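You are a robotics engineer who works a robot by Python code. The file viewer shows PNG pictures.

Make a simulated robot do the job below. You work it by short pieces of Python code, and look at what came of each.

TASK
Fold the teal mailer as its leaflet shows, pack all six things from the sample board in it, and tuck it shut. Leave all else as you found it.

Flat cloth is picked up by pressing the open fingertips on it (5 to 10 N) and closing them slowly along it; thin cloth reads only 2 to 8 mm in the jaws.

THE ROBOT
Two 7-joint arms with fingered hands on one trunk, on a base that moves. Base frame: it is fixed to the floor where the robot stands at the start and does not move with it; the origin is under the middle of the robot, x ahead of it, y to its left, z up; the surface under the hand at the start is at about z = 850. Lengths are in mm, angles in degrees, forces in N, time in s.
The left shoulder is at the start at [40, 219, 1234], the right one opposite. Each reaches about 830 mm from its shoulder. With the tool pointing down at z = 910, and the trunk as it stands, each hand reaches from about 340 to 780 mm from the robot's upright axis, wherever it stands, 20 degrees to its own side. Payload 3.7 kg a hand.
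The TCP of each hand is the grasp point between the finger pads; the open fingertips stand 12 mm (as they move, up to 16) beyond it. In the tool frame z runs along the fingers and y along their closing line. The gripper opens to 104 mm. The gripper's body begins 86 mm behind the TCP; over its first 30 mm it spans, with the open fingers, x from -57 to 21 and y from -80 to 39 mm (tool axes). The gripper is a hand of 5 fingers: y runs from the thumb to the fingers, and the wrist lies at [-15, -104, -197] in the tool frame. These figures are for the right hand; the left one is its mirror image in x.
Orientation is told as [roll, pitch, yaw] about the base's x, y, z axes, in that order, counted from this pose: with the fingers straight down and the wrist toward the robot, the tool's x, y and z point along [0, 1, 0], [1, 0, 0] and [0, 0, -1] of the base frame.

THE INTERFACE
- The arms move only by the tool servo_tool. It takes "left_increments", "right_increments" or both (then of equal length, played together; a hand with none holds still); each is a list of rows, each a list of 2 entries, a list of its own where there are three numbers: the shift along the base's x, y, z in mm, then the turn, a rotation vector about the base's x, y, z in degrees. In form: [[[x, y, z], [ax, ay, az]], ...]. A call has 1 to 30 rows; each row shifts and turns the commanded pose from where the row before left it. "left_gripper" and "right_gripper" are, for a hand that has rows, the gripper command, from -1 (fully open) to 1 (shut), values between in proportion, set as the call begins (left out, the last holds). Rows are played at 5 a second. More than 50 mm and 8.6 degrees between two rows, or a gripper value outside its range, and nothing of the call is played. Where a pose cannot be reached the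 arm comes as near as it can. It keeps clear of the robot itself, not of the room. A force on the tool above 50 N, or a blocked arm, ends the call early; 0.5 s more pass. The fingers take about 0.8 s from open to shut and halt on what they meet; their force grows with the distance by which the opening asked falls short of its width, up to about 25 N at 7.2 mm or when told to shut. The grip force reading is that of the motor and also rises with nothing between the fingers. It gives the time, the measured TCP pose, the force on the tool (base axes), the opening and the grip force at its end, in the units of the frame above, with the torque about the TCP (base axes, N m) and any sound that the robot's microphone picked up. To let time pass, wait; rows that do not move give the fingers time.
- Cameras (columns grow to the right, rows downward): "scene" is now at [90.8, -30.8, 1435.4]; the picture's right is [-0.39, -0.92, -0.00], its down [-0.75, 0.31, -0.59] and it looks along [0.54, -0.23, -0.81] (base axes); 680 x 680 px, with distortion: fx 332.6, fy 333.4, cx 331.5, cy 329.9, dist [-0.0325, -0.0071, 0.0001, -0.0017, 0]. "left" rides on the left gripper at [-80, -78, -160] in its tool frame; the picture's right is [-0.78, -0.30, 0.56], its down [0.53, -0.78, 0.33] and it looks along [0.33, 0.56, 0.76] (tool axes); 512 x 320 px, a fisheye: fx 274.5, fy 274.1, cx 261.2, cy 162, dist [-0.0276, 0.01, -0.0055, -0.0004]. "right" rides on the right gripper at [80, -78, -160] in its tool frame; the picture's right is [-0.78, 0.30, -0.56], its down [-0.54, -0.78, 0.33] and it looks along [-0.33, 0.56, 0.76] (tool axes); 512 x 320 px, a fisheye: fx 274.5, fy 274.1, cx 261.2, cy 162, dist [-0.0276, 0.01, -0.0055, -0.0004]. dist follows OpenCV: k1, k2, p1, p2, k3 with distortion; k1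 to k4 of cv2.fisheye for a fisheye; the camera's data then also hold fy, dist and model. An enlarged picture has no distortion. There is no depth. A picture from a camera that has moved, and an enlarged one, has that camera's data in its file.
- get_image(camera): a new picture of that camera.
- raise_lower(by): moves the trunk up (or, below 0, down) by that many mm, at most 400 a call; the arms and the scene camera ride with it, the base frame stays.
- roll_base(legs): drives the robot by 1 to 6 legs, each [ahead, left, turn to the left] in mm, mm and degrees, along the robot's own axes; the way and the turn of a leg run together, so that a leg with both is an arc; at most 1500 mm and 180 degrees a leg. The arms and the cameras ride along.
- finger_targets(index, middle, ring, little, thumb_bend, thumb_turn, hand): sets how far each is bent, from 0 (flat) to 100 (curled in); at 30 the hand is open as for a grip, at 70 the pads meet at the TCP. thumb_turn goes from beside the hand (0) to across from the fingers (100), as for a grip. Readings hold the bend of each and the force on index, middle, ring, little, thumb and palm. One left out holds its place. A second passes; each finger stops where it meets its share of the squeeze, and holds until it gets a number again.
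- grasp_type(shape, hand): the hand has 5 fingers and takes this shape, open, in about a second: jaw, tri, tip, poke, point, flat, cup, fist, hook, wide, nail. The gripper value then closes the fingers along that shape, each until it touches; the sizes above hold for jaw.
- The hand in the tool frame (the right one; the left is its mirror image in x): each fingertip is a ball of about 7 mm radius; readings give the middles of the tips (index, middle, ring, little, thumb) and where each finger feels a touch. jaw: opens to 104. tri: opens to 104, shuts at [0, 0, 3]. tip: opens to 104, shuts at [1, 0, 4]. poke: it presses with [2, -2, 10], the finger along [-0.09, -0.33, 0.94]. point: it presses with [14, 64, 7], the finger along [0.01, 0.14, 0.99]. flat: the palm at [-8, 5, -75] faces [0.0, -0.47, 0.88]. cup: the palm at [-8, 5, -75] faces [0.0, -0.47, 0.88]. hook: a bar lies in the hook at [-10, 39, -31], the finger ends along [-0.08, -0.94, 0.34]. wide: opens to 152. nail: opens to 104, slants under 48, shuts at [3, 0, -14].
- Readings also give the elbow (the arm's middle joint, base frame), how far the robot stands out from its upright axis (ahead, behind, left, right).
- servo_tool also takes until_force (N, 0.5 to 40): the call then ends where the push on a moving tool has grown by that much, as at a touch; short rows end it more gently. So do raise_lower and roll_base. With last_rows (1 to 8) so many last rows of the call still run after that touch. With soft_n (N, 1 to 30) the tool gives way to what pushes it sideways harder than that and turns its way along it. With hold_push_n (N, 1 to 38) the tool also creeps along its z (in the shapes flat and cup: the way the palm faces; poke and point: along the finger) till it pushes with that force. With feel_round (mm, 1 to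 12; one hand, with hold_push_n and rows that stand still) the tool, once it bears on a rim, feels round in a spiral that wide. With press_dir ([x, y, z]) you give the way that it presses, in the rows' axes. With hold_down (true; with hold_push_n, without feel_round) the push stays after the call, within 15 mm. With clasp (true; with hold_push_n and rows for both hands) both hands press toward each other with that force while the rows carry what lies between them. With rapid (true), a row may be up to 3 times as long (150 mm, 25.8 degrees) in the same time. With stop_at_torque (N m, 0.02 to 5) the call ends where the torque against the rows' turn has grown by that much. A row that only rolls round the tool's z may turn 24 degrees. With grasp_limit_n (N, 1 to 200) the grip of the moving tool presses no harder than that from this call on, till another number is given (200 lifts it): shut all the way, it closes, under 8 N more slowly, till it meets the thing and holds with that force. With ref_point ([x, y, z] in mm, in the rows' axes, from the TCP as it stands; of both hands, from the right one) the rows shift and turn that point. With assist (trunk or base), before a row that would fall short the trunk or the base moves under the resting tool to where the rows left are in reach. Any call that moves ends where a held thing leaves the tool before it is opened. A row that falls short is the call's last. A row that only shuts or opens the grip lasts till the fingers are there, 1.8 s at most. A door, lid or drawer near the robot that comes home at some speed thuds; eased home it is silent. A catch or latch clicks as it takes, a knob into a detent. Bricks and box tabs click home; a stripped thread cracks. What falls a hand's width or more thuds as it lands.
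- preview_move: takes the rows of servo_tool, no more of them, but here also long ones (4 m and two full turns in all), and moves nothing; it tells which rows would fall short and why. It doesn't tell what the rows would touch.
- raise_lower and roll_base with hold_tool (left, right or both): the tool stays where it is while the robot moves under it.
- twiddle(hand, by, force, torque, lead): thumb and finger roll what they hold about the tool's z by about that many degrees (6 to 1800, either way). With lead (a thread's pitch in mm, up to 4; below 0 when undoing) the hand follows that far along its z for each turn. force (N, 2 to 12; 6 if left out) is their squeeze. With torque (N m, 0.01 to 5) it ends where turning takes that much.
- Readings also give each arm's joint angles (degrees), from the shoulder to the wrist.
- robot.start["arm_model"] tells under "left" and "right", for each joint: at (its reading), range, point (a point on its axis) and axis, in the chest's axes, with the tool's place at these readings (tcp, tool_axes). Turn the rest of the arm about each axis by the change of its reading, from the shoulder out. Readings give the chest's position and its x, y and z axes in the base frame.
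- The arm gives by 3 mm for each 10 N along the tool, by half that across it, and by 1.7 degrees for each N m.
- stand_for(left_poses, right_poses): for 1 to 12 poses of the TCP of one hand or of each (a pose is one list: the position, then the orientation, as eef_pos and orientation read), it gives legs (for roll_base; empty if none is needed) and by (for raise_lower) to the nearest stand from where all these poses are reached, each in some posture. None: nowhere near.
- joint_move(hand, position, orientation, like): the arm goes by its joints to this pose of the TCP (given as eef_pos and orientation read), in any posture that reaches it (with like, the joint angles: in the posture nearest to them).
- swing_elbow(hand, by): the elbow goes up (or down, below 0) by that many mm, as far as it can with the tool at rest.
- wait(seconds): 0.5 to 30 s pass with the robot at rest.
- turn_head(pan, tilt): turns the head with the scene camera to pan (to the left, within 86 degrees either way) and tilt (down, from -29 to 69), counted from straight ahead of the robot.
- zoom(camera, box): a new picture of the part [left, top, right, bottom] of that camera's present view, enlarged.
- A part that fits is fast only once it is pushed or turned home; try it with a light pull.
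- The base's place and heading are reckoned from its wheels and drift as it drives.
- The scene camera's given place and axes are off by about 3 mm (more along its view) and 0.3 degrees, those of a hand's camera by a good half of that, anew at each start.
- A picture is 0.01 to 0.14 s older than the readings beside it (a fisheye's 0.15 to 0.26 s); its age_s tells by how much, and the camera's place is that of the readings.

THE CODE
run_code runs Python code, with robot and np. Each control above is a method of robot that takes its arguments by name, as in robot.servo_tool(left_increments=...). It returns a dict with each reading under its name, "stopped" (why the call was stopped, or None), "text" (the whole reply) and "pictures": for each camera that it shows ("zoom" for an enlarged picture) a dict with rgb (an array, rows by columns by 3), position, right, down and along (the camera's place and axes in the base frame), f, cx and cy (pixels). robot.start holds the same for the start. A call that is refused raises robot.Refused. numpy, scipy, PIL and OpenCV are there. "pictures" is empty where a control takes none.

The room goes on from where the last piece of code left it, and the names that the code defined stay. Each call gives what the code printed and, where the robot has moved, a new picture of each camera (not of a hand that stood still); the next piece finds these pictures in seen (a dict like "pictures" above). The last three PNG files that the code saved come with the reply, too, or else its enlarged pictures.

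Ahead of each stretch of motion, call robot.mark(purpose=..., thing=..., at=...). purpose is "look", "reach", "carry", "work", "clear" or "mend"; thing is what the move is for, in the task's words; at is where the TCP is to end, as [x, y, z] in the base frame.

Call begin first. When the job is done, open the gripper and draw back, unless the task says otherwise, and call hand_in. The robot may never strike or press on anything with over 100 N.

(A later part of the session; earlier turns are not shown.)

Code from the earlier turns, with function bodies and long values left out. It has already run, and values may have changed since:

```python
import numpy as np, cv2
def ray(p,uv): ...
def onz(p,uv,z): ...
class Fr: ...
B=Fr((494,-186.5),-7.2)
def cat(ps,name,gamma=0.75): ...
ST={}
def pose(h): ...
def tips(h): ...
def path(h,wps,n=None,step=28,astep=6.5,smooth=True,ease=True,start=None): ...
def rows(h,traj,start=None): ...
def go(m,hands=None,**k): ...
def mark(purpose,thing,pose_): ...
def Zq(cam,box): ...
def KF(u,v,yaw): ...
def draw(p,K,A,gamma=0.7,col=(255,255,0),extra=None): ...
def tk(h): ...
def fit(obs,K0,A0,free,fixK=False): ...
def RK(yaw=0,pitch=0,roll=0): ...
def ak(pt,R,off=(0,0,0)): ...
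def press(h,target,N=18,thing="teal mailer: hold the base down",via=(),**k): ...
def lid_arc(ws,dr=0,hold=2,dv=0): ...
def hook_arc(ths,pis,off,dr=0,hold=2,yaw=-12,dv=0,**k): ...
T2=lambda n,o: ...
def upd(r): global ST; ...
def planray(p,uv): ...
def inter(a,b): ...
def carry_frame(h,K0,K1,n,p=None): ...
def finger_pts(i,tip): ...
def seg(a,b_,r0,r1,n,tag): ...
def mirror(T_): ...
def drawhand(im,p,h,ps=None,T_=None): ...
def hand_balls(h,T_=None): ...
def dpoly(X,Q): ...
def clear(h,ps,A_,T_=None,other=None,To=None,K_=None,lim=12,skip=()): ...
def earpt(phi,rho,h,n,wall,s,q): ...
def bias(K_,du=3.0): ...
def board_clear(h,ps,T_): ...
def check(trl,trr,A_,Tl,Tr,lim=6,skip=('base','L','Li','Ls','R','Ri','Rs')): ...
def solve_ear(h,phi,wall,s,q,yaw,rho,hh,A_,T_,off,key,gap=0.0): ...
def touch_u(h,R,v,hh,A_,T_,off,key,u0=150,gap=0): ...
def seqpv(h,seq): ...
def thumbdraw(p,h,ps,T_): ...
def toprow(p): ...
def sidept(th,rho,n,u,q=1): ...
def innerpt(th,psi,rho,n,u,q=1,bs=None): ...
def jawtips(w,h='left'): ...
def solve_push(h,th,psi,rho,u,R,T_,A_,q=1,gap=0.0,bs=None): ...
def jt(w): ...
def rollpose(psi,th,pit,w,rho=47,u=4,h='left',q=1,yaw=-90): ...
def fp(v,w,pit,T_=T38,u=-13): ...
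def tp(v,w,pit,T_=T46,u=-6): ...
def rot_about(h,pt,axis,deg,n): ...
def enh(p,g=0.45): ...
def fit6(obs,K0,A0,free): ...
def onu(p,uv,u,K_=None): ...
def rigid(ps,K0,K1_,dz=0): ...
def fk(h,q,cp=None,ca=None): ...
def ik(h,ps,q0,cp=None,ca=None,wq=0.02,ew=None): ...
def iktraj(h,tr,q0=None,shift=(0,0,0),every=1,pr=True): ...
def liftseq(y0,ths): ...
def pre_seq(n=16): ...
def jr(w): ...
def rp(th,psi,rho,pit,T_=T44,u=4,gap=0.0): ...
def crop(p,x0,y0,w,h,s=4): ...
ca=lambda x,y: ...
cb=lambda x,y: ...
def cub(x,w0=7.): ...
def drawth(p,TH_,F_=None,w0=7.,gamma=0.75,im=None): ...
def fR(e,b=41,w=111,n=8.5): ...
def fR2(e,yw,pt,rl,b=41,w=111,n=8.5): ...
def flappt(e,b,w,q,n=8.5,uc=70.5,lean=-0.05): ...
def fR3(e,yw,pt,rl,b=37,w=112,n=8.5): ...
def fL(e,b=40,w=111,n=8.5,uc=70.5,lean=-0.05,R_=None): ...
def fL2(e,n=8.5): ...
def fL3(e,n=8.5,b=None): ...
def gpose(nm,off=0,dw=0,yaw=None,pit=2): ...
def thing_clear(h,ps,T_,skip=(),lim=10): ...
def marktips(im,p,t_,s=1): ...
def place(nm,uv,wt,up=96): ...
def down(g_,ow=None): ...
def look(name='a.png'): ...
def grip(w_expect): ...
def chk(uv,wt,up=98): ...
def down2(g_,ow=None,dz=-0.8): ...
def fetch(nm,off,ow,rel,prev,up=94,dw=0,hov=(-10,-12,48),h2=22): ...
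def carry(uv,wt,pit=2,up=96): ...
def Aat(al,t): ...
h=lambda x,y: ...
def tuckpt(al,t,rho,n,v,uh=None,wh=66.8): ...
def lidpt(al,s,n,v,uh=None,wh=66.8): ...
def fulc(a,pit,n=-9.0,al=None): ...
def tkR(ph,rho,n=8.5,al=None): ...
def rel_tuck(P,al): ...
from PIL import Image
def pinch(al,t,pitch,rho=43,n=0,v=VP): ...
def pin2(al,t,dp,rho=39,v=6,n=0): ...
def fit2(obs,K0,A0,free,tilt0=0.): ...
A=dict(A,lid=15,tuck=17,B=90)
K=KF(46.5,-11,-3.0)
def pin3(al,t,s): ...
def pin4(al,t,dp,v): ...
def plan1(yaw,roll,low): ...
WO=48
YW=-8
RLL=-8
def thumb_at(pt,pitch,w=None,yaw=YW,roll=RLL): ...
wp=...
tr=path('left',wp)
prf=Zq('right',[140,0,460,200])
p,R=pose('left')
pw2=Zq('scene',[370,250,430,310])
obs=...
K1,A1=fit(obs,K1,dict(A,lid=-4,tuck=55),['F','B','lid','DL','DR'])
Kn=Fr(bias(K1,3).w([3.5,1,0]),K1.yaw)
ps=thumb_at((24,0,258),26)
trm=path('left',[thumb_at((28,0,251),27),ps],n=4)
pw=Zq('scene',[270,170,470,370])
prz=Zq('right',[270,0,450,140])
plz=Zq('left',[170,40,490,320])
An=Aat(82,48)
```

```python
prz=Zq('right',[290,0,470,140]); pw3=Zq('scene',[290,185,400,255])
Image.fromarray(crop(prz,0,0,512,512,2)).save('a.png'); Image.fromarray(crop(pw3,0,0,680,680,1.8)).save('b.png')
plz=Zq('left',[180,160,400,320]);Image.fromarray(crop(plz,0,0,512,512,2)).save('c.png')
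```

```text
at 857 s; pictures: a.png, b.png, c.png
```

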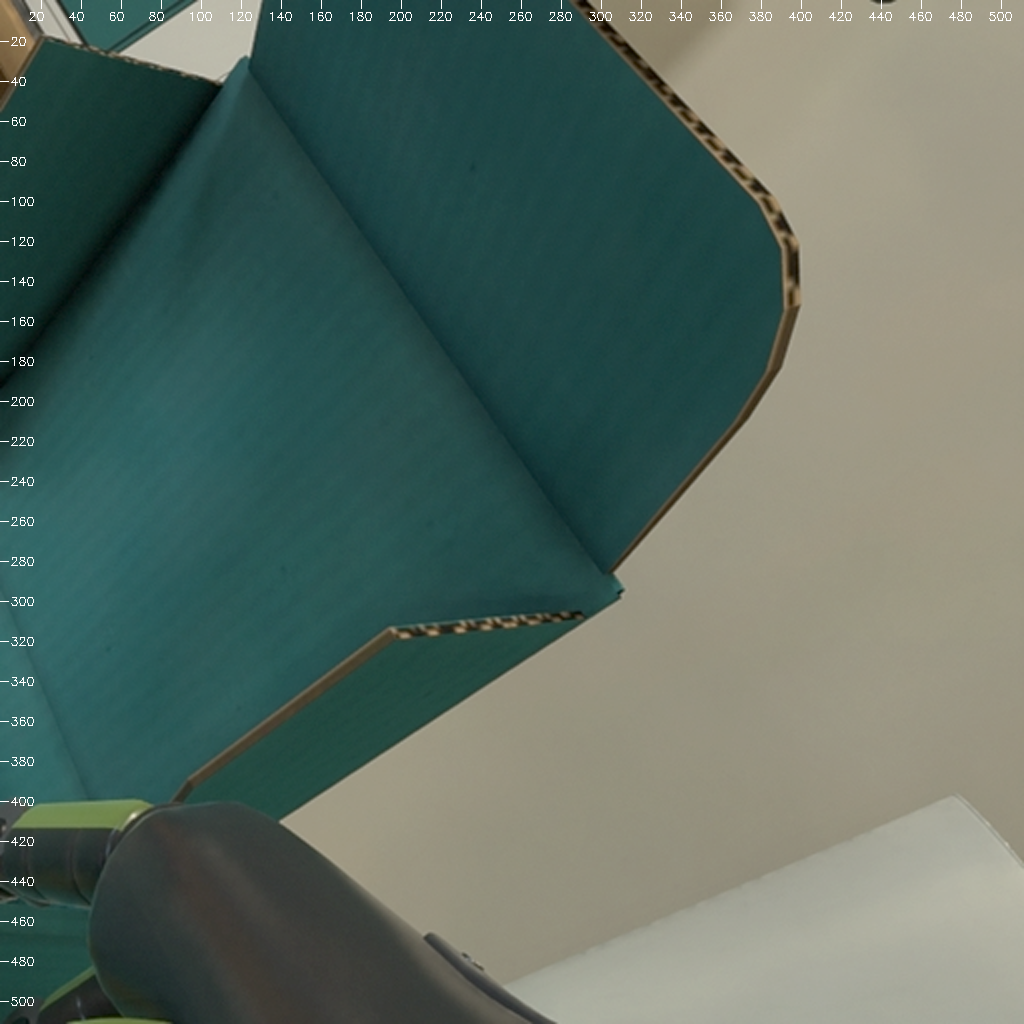

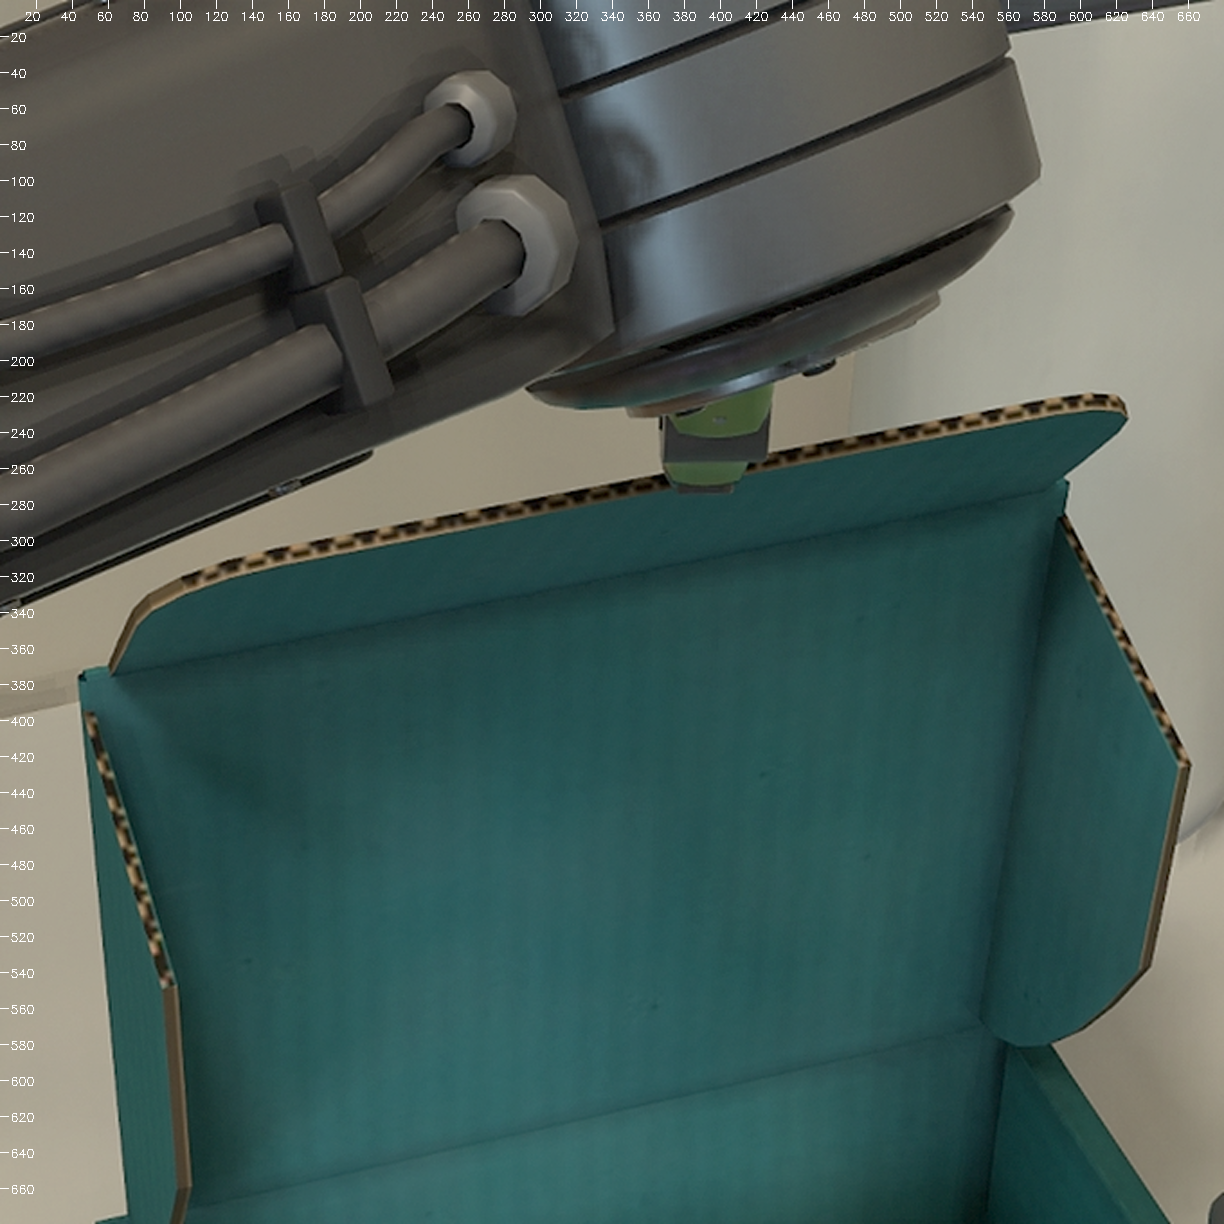

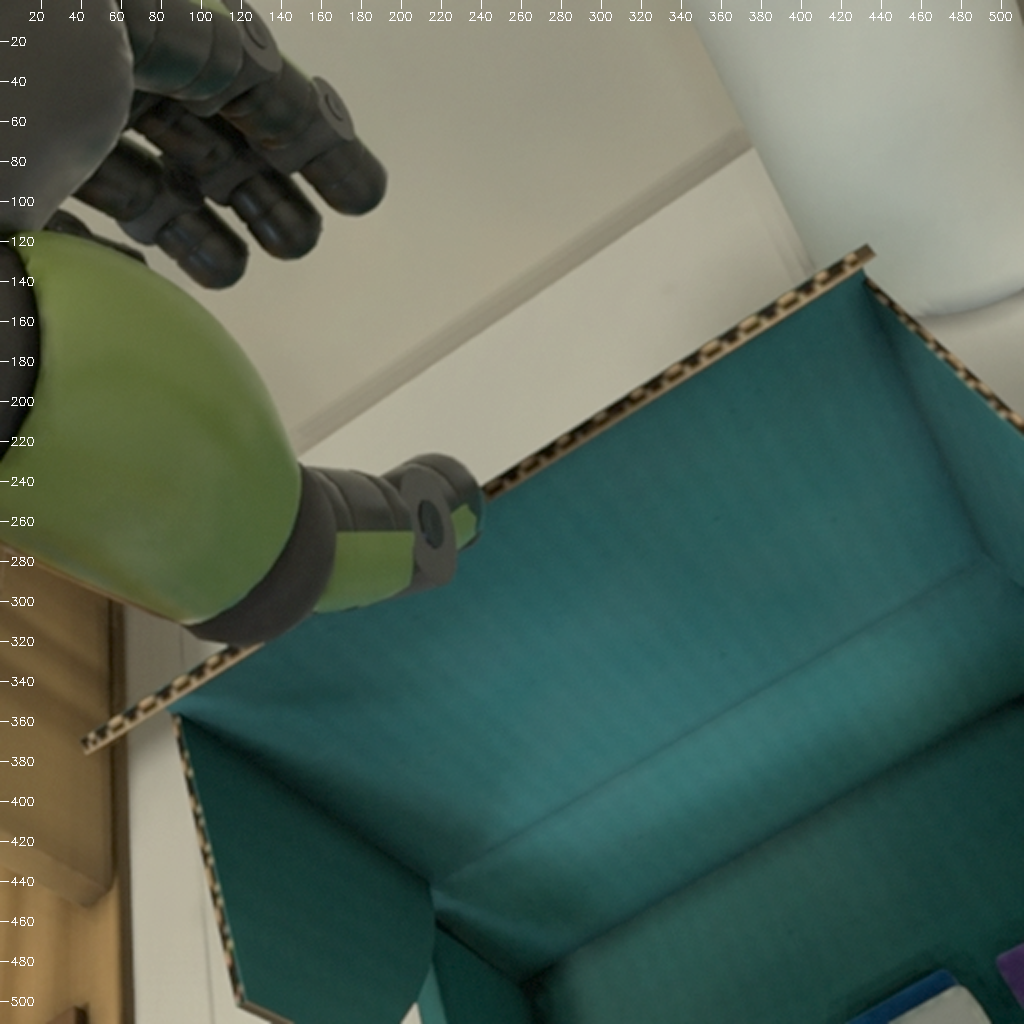

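```python
K=KF(46.0,-8.6,-2.3)
o1=[(pw3,(46,376),('lid',2)),(pw3,(592,269),('lid',1)),(pw3,(658,424),('DR',4)),(pw3,(637,537),('DR',3)),(pw3,(93,547),('DL',4)),(pw3,(102,659),('DL',3))]
_,Aa=fit(o1,K1,dict(A1,B=90,lid=1,tuck=42),['lid','DL','DR'],fixK=True)
o2=[(prz,(310,296),('lid',1)),(prz,(122,30),('lid',2)),(prz,(196,316),('DR',4)),(prz,(94,392),('DR',3)),(prz,(21,19),('DL',4))]
_,Ab=fit(o2,K,dict(A1,B=90,lid=1,tuck=42),['lid','DL','DR'],fixK=True)
def edgefit(p,uvs,K_,A_):
    out=[]
    for uv in uvs:
        o,d=ray(p,uv); o=K_.l(o); d=d@K_.R
        al=90-A_['lid']
        def f(t):
            X=tuckpt(al,t,58,0,0,uh=68.7,wh=66.8); return (X[0]-o[0])*d[2]-(X[2]-o[2])*d[0]
        from scipy.optimize import brentq
        out.append(round(brentq(f,15,75),1))
    return out
print(edgefit(pw3,[(200,300),(500,243)],K1,Aa), edgefit(prz,[(320,36),(360,79)],K,Ab))
for t in (40,44): print(t,np.round(tuckpt(89,t,58,0,0),1))
print(np.round(K.l(tips('left')[4]),1))
```

```text
K [39.  -7.8 -2.1] {'lid': -0.3, 'DL': 88.8, 'DR': 89.2} res [1.6 2.5 0.3 1.1 0.1 0.9]
K [46.  -8.6 -2.3] {'lid': -0.6, 'DL': 92.5, 'DR': 83.3} res [1.8 1.2 1.1 1.1 0.7]
[43.6, 43.9] [41.3, 41.6]
40 [ 29.1   0.  244.9]
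44 [ 26.1   0.  242.1]
[ 23.5  -4.4 255.3]
at 857 s; pictures: none, as the robot has not moved
```

```python
UH=69.5; A=dict(A,DL=89,DR=88,F=85.5)
lowa=[(90,42.5,47,9.5,24),(86,44,47,8.5,22),(81,47,47,8.3,19),(76,49,46.5,8.3,15),(71,52,46,8.3,11),(66,54,45.5,8.3,7),(62,57,45,8.3,4)]
lowb=[(60.5,63,44.3,8.3,2),(60,71,43.3,8.3,0.5),(60,80,42,8.3,-1),(60,88,41,8.3,-2),(60,95,40,8.3,-3),(60,100,39.3,8.3,-3.6),(60,103,39,8.3,-4)]
TA=lambda x: thumb_at(tuckpt(x[0],x[1],x[2],x[3],0),x[4])
pre=[thumb_at((29,-3,257.5),26),thumb_at((38,-2,257),25.5),thumb_at((46,-1,251),25)]
ta_=[TA(x) for x in lowa]; tb_=[TA(x) for x in lowb]
for ps in pre: print(clear('left',ps,Aat(90.4,42.5),jt(WO),lim=10))
for x,ps in zip(lowa+lowb,ta_+tb_): print(x[:2],clear('left',ps,Aat(x[0],x[1]),jt(WO),lim=10), clear('right',pose('right'),Aat(x[0],x[1]),other=False,lim=10,skip=('R','Ri','Rs','BR','FR','base')))
iktraj('left',pre+ta_+tb_,every=3); seqpv('left',pre+ta_+tb_)
```

```text
{'tuck': ('thumb3', 4)}
{'tuck': ('thumb3', 6)}
{'tuck': ('thumb3', 7)}
(90, 42.5) {'tuck': ('thumb3', 1)} {}
(86, 44) {'tuck': ('thumb3', 0)} {}
(81, 47) {'tuck': ('thumb3', 0)} {}
(76, 49) {'tuck': ('thumb3', 0)} {}
(71, 52) {'tuck': ('thumb3', 0)} {}
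(66, 54) {'tuck': ('thumb3', -1)} {}
(62, 57) {'tuck': ('thumb3', -1)} {}
(60.5, 63) {'tuck': ('thumb3', -1)} {}
(60, 71) {'lid': ('index3', 7), 'tuck': ('thumb3', -1)} {}
(60, 80) {'lid': ('index3', 4), 'tuck': ('thumb3', -1)} {}
(60, 88) {'lid': ('index3', 3), 'tuck': ('thumb3', -1)} {}
(60, 95) {'lid': ('index3', 2), 'tuck': ('thumb3', -1)} {}
(60, 100) {'lid': ('index3', 2), 'tuck': ('thumb3', -1)} {}
(60, 103) {'lid': ('index3', 2), 'tuck': ('thumb3', -1)} {}
0 q [ 89. -10. -85.  54.  29. -63.  78.] err 0.0 elbow [-164.  332.  384.]
3 q [ 88. -12. -85.  47.  31. -59.  75.] err 0.0 elbow [-168.  324.  378.]
6 q [ 87. -11. -83.  53.  38. -67.  74.] err 0.0 elbow [-165.  330.  374.]
9 q [ 85. -12. -81.  53.  45. -71.  70.] err 0.0 elbow [-168.  325.  363.]
12 q [ 84. -14. -79.  46.  49. -71.  66.] err 0.0 elbow [-174.  315.  355.]
15 q [ 83. -17. -78.  38.  51. -68.  61.] err 0.0 elbow [-182.  301.  353.]
16 q [ 83. -17. -78.  37.  51. -68.  60.] err 0.0 elbow [-184.  299.  353.]
every row is in reach
at 857 s; pictures: scene
```

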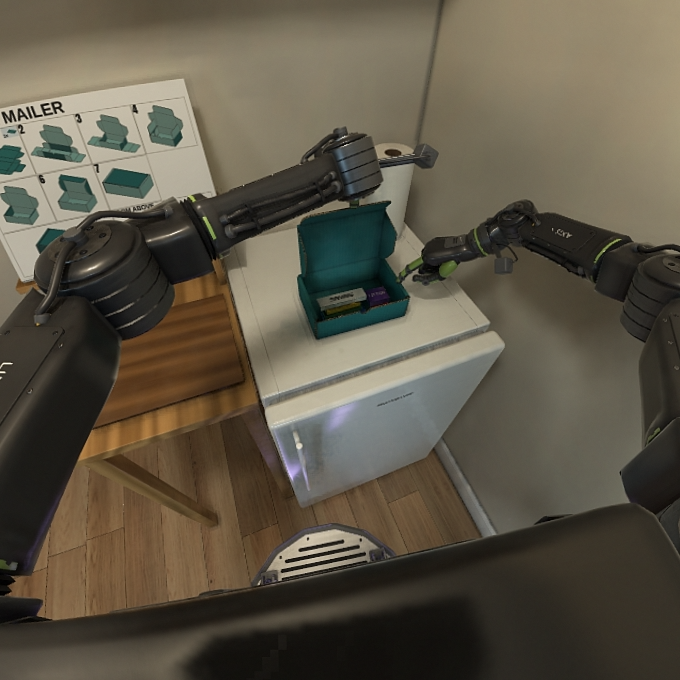

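```python
print(np.round(np.array(ST['left_fingertips']),1),np.round(jt(WO),1))
TH=np.array(ST['left_fingertips'][4],float)
def thumb_at(pt,pitch,w=None,yaw=YW,roll=RLL): return ak(pt,RK(yaw,pitch,roll),TH)
pre=[thumb_at((29,-3,258),26),thumb_at((39,-2,258),25.5),thumb_at((47.5,-1,252),25)]
ta_=[TA(x) for x in lowa]; tb_=[TA(x) for x in lowb]
mark('work','lid and tuck of the teal mailer',tb_[-1])
r=go({'left_increments':rows('left',pre+ta_)},hands=('left','right')); t_=tk('left'); tk('right'); print(ST['left_touch'])
pw=Zq('scene',[270,170,470,370]); prz=Zq('right',[200,0,400,160]); plz=Zq('left',[170,40,490,320])
An=Aat(62,57)
cat([draw(pw,K1,An,1),marktips(draw(prz,K,An,1),prz,tips('left')),draw(plz,K,An,1)],'a.png')
```

```text
[[ -6.2  31.1   4.7]
 [ 10.8  30.3   3.4]
 [ 27.5  31.2   0.3]
 [ 43.3  33.  -13.2]
 [ -0.3 -31.9   2.9]] [[ -6.   31.    3.9]
 [ 11.   31.    4.2]
 [ 27.5  31.7   0.7]
 [ 42.5  32.  -12.6]
 [  0.  -31.7   2.3]]
t 859.7 stopped: None {}
  >> ["left joints allow a turn about the tool's z of: [80.0, -20.0]", 'stops so far: 1']
left tcp [ 38.4 -11.9 203. ] rpy [ -8.   -3.7 -10.2] F [ 0.4 -0.6  1. ] w 48.3 ff [0.1, 0.0, 0.0, 0.0, 1.3, 0.1] elbow [-162.  334.  377.] q [ 88. -10. -85.  55.  50. -70.  73.]
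right tcp [  -8.8 -168.4   64. ] rpy [ 0.1 -7.9 51.8] F [-1.4 -2.4 13.8] w 0.2 ff [13.3, 0.0, 0.0, 0.1, 0.0, 0.0] elbow [-353. -223.  336.] q [ 79.  47. -99.  50. -37.  56.  98.]
left K index [ 22.6 -14.6 201.2] thumb [-3.890e+01  1.000e-01  1.981e+02] F [ 0.4 -0.5  1. ]
right K index [ -22.2 -103.3   72.4] thumb [ -47.1 -130.1   94.7] F [-1.3 -2.5 13.8]
[None, None, None, None, [5.8, -35.2, 11.4]]
at 860 s; pictures: scene, left, a.png
```

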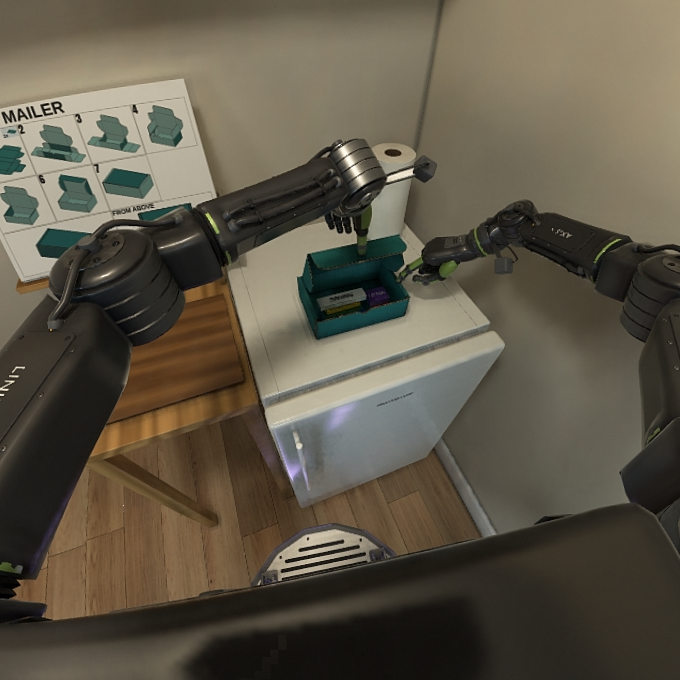

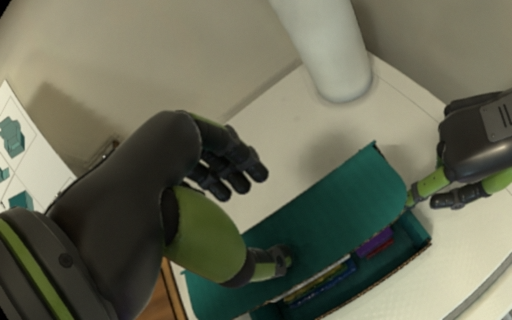

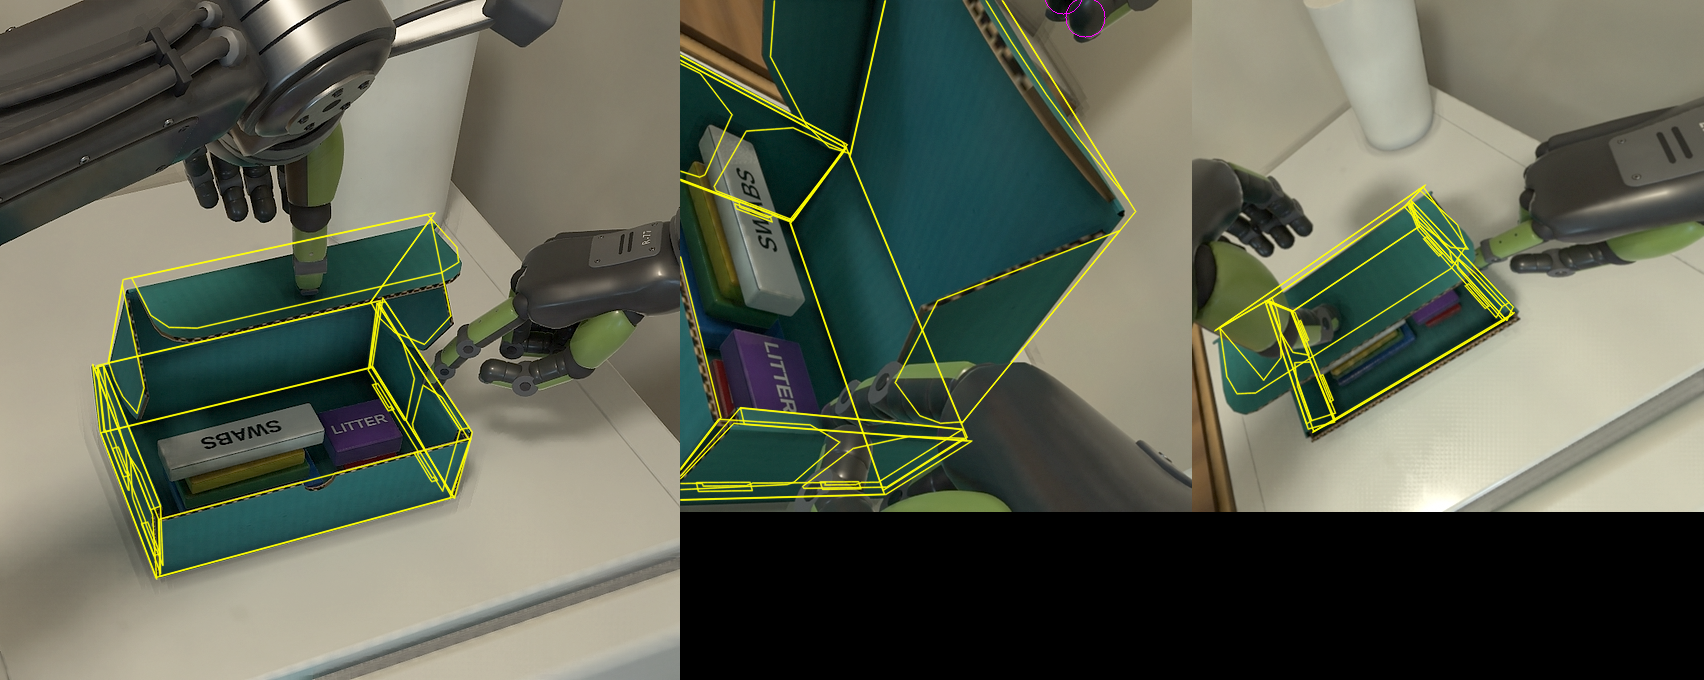

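```python
pw3=Zq('scene',[295,225,415,315]); prz=Zq('right',[280,0,400,120])
Image.fromarray(crop(pw3,0,0,680,680,1.8)).save('b.png'); Image.fromarray(crop(prz,0,0,512,512,2)).save('a.png')
```

```text
at 860 s; pictures: b.png, a.png
```

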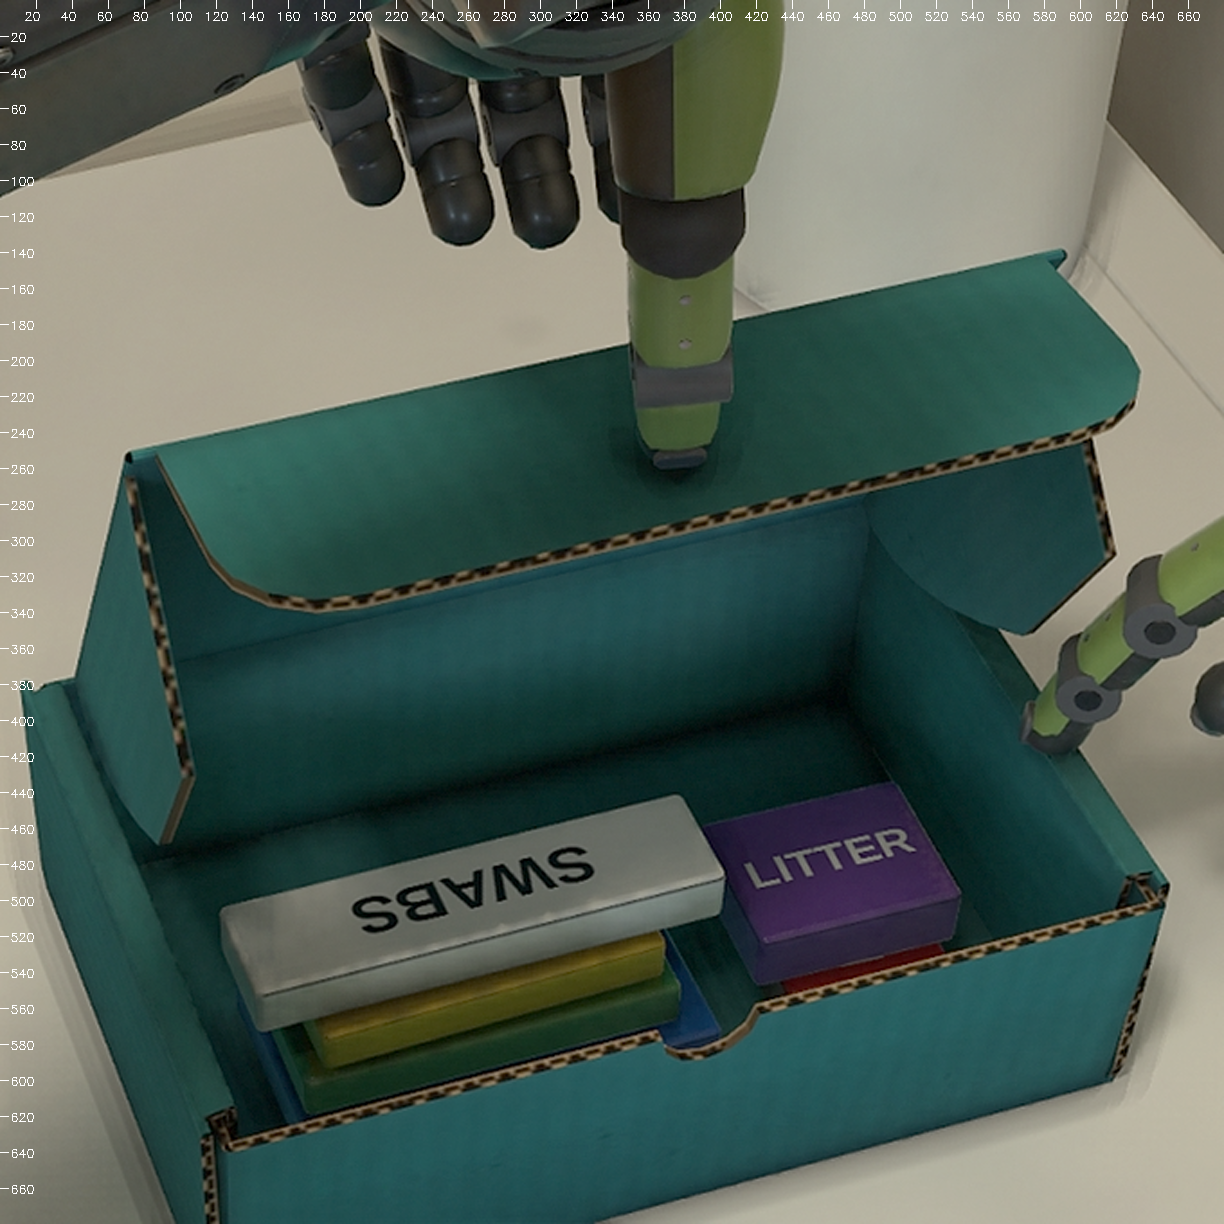

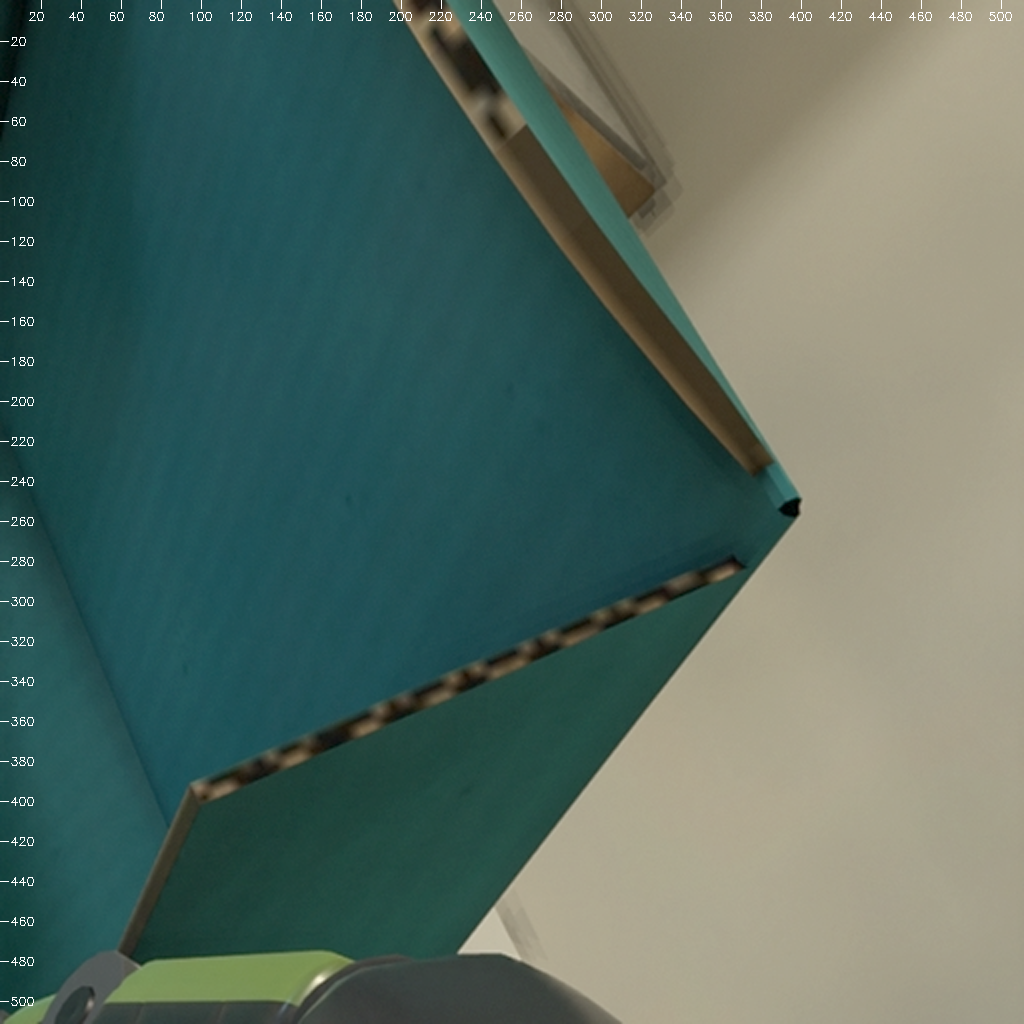

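```python
o1=[(pw3,(72,254),('lid',2)),(pw3,(589,141),('lid',1)),(pw3,(616,307),('DR',4)),(pw3,(573,350),('DR',3)),(pw3,(103,431),('DL',4)),(pw3,(93,467),('DL',3))]
_,Aa=fit(o1,K1,dict(A1,B=90,lid=30,tuck=56),['lid','B','DL','DR'],fixK=True)
o2=[(prz,(395,253),('lid',1)),(prz,(100,395),('DR',4))]
_,Ab=fit(o2,K,dict(A1,B=90,lid=30,tuck=56),['lid','DR'],fixK=True)
def onv(p,uv,v,K_=None):
    K_=K_ or K; o,d=ray(p,uv); o=K_.l(o); d=d@K_.R; return o+d*(v-o[1])/d[1]
print('C right cam',np.round(onv(prz,(395,253),-97),1),'model 60',np.round(tuckpt(60,0,0,0,0),1))
print('C scene',np.round(onv(pw3,(589,141),-97,K1),1))
print(np.round(K.l(tips('left')[4]),1)); p,R=pose('left'); print('touch',np.round(K.l(p+R@np.array(ST['left_touch'][4])),1))
print(edgefit(pw3,[(240,326),(520,262)],K1,dict(Aa,lid=Aa['lid']+Aa['B']-90)))
```

```text
K [39.  -7.8 -2.1] {'lid': 33.4, 'B': 88.2, 'DL': 90.4, 'DR': 86.3} res [1.2 1.3 1.3 0.6 0.8 1.1]
K [46.  -8.6 -2.3] {'lid': 30.1, 'DR': 87.5} res [0.1 0.1]
C right cam [  1.3 -97.  183.6] model 60 [  2.3   0.  183.1]
C scene [  2.4 -97.  179.9]
[-3.890e+01  1.000e-01  1.981e+02]
touch [-40.9   5.3 188.7]
[51.5, 51.5]
at 860 s; pictures: none, as the robot has not moved
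```

```python
UH=69.0; WH=67.2
def tp(al,t,rho,n,v=0): return tuckpt(al,t,rho,n,v,uh=UH,wh=WH)
def lp(al,s,n,v=0): return lidpt(al,s,n,v,uh=UH,wh=WH)
print(np.round(tp(59.7,54,41.5,10.7),1))
lowb=[(60,62,40.3,10.2,2.5),(60,71,39,9.6,1),(60,80,37.6,9,-0.5),(60,88,36.3,8.3,-1.8),(60,95,35.2,7.5,-2.8),(60,100,34.4,7,-3.5),(60,102,34,6.8,-4)]
tb_=[thumb_at(tp(*x[:4]),x[4]) for x in lowb]
rw=rows('left',tb_); r=robot.preview_move(left_increments=rw); print(r['text'][:120]); assert r['text'].startswith('every row')
r=go({'left_increments':rw+[[[0,0,0],[0,0,0]]]},hands=('left','right'),until_force=15); t_=tk('left'); tk('right'); print(ST['left_touch'],np.round(t_,1),ST['left_bend'])
pw=Zq('scene',[290,200,440,350]); prz=Zq('right',[200,0,400,160]); plz=Zq('left',[170,40,490,320])
An=Aat(60,100)
cat([draw(pw,K1,An,1),marktips(draw(prz,K,An,1),prz,tips('left')),draw(plz,K,An,1)],'a.png')
```

```text
[-39.    0.  197.9]
every row is in reach
left fingertips at the last pose, as now bent (base frame): [[571.0, -220.0, 1011.0], [576.0, -204
t 862.0 stopped: None {}
  >> ["left joints allow a turn about the tool's z of: [60.0, -10.0]", 'stops so far: 1']
left tcp [ 50.9  -9.4 170.1] rpy [ -7.8   4.1 -10.4] F [-2.6  1.   5.2] w 47.4 ff [0.0, 0.0, 0.0, 0.1, 5.3, 0.1] elbow [-180.  300.  363.] q [ 85. -17. -82.  36.  56. -67.  60.]
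right tcp [  -8.9 -168.6   64. ] rpy [ 0.1 -8.  51.6] F [ 0.1 -1.7 13. ] w 0.2 ff [12.9, 0.0, 0.0, 0.0, 0.0, 0.0] elbow [-349. -221.  339.] q [ 79.  46. -99.  50. -37.  56.  98.]
left K index [ 34.4 -11.6 164.1] thumb [-25.4   3.2 169.5] F [-2.7  0.9  5.2]
right K index [ -22.9 -103.3   73. ] thumb [ -47.2 -130.4   94.7] F [ 0.2 -1.7 13. ]
[None, None, None, None, [0.8, -26.9, 6.8]] [[ 34.4 -11.6 164.1]
 [ 35.9   5.3 163.1]
 [ 39.3  22.  163.9]
 [ 44.3  38.9 174.9]
 [-25.4   3.2 169.5]] [51.0, 51.0, 52.0, 52.0, 52.0, 100.0]
at 862 s; pictures: scene, right, left, a.png
```

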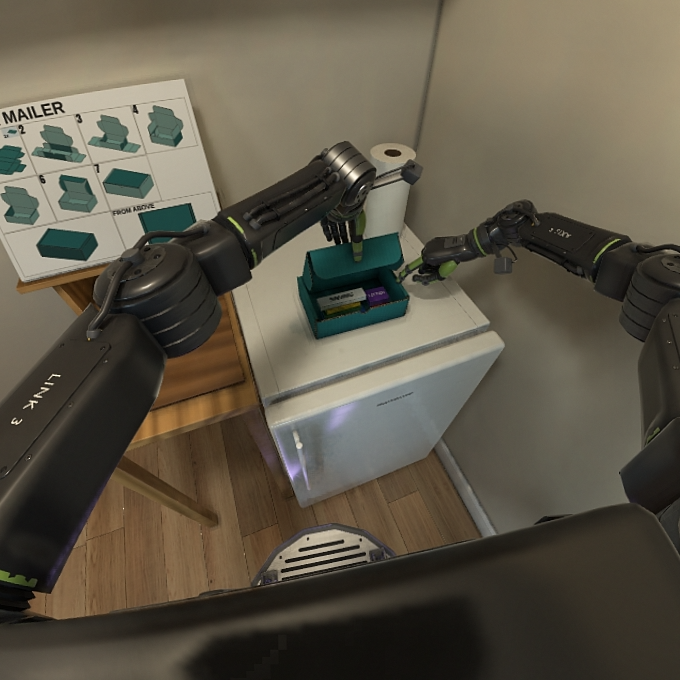

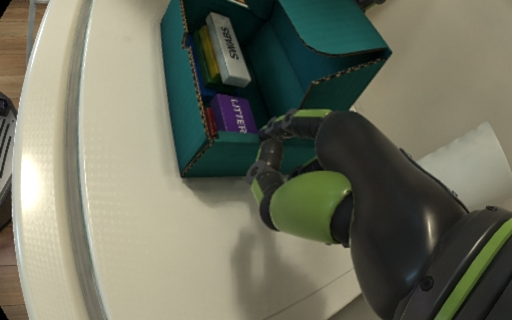

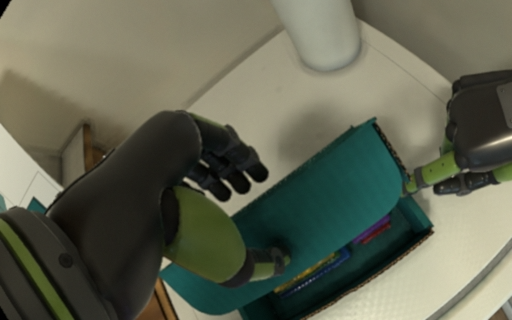

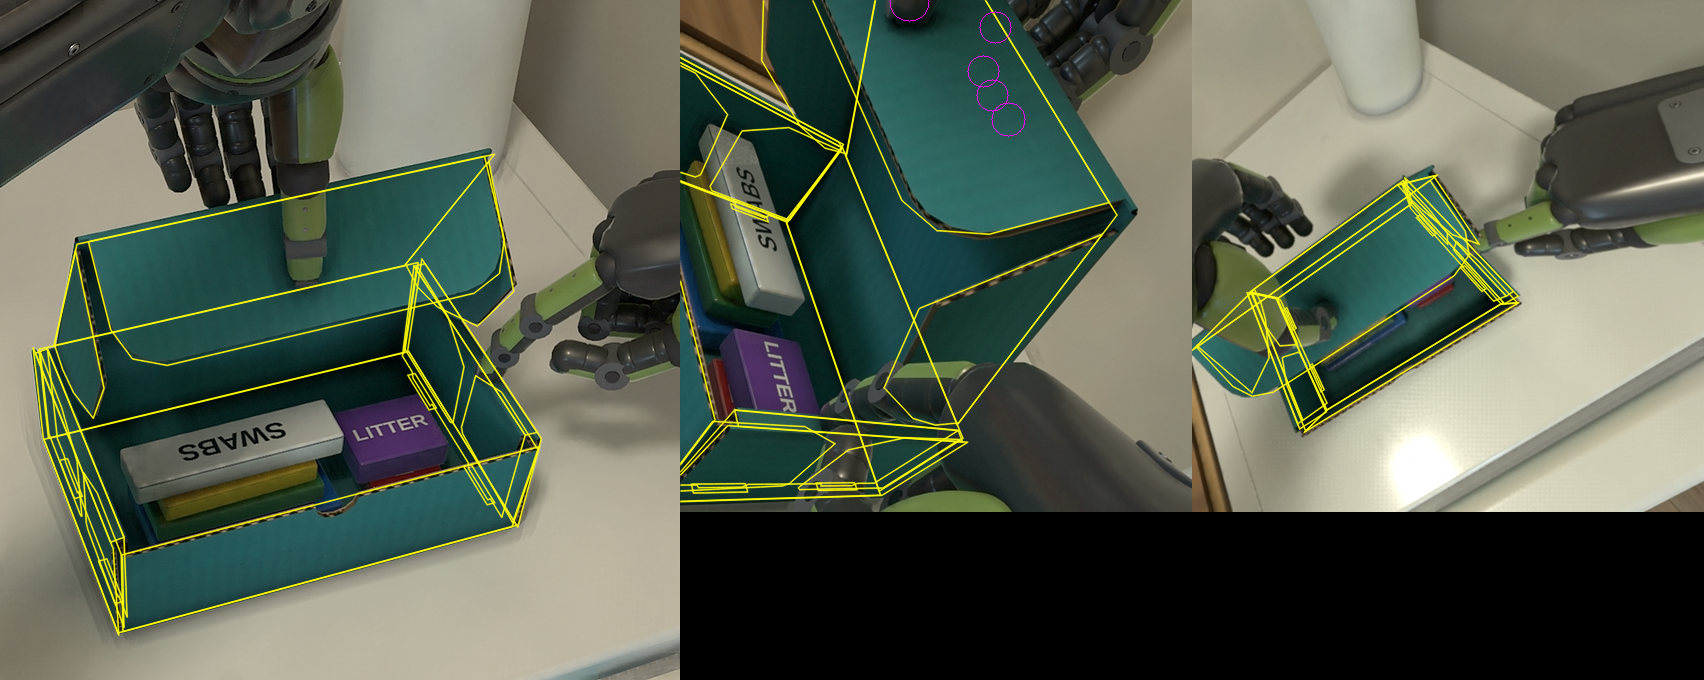

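```python
prz=Zq('right',[280,0,400,120]); Image.fromarray(crop(prz,0,0,512,512,2)).save('a.png')
pw3=Zq('scene',[295,225,415,315]); Image.fromarray(crop(pw3,0,0,680,680,1.8)).save('b.png')
```

```text
at 862 s; pictures: a.png, b.png
```

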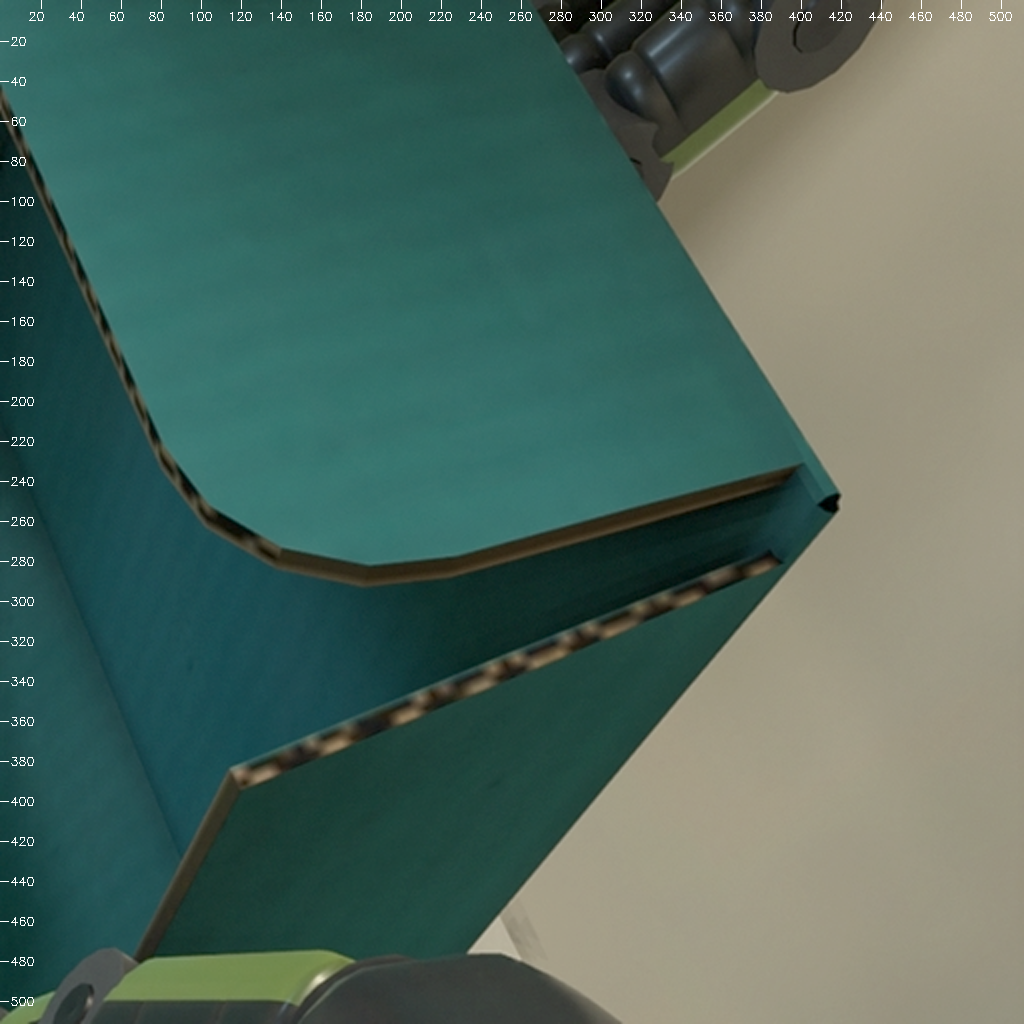

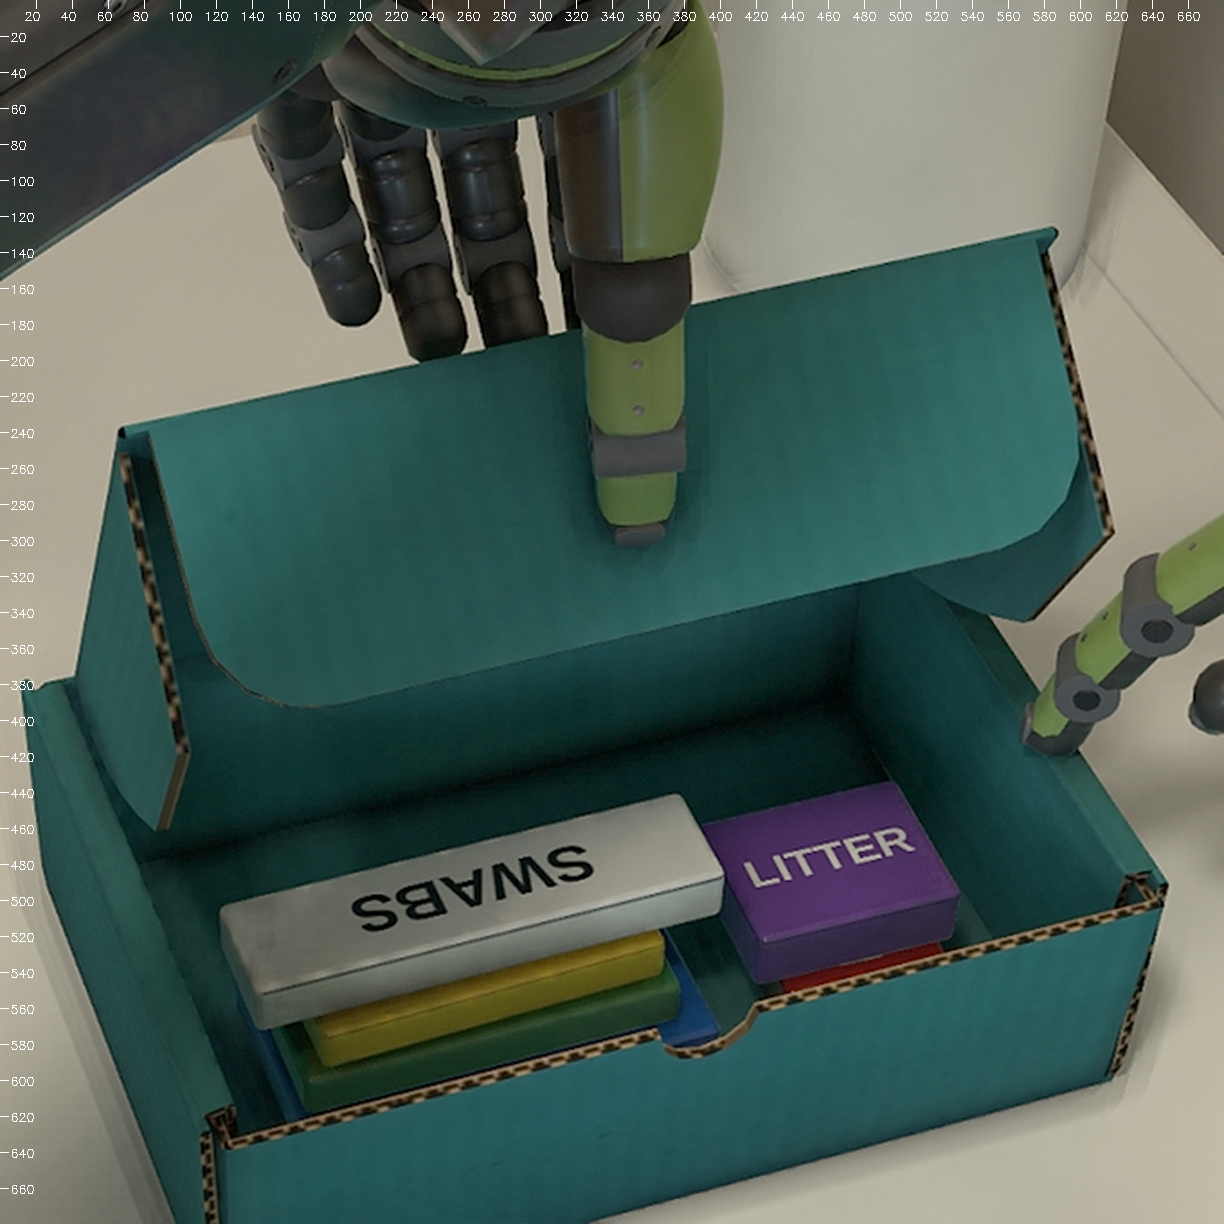

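```python
C_=onv(prz,(414,251),-97); e0=onv(prz,(396,236),-92); e1=onv(prz,(226,283),-92); tip=onv(prz,(60,177),-60); 
print('C',np.round(C_,1),'edge',np.round(e0,1),np.round(e1,1))
al=np.degrees(np.arctan2(C_[2]-WH,UH-C_[0])); ph=np.degrees(np.arctan2(e1[2]-e0[2],e0[0]-e1[0])); print('alpha',al,'phi',ph,'t',al-ph,'L',np.hypot(C_[2]-WH,UH-C_[0]))
from scipy.optimize import brentq
def tedge(p,uv,K_,al,lo=60,hi=125):
    o,d=ray(p,uv); o=K_.l(o); d=d@K_.R
    f=lambda t:(tp(al,t,58,0)[0]-o[0])*d[2]-(tp(al,t,58,0)[2]-o[2])*d[0]
    return brentq(f,lo,hi)
t=tedge(prz,(40,128),K,al); print('t from free edge',t,'tip radius',np.hypot(*(tp(al,t,58,1.3)-[UH,0,WH])[[0,2]]))
T_=K.l(tips('left')); a=np.radians(al)
print('finger n',np.round((T_[:4,0]-UH)*np.sin(a)+(T_[:4,2]-WH)*np.cos(a)-8.3,1),'s',np.round(-(T_[:4,0]-UH)*np.cos(a)+(T_[:4,2]-WH)*np.sin(a),1))
d=T_[4]-C_; f=np.radians(al-t); print('thumb rho,n',-d[0]*np.cos(f)+d[2]*np.sin(f),d[0]*np.sin(f)+d[2]*np.cos(f))
prw=Zq('right',[160,40,260,160]); Image.fromarray(crop(prw,0,0,512,512,2)).save('a.png')
print('notch scene',np.round(onz(pw3,(393,567),B.o[2]+66.5)),np.round(K1.l(onz(pw3,(393,567),B.o[2]+66.5)),1))
```

```text
C [  6.4 -97.  187.1] edge [  5.9 -92.  186. ] [-21.3 -92.  162.3]
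alpha 62.427264468376706 phi -40.97475413612996 t 103.40201860450667 L 135.30409073971134
t from free edge 103.56435372303757 tip radius 134.49092766806268
finger n [ 5.9  6.8 10.1 19.7] s [101.9 100.3  99.4 106.9]
thumb rho,n 35.499071648922026 7.617202118798728
notch scene [ 459. -187.  916.] [-73.6  -0.1  66.5]
at 862 s; pictures: a.png
```

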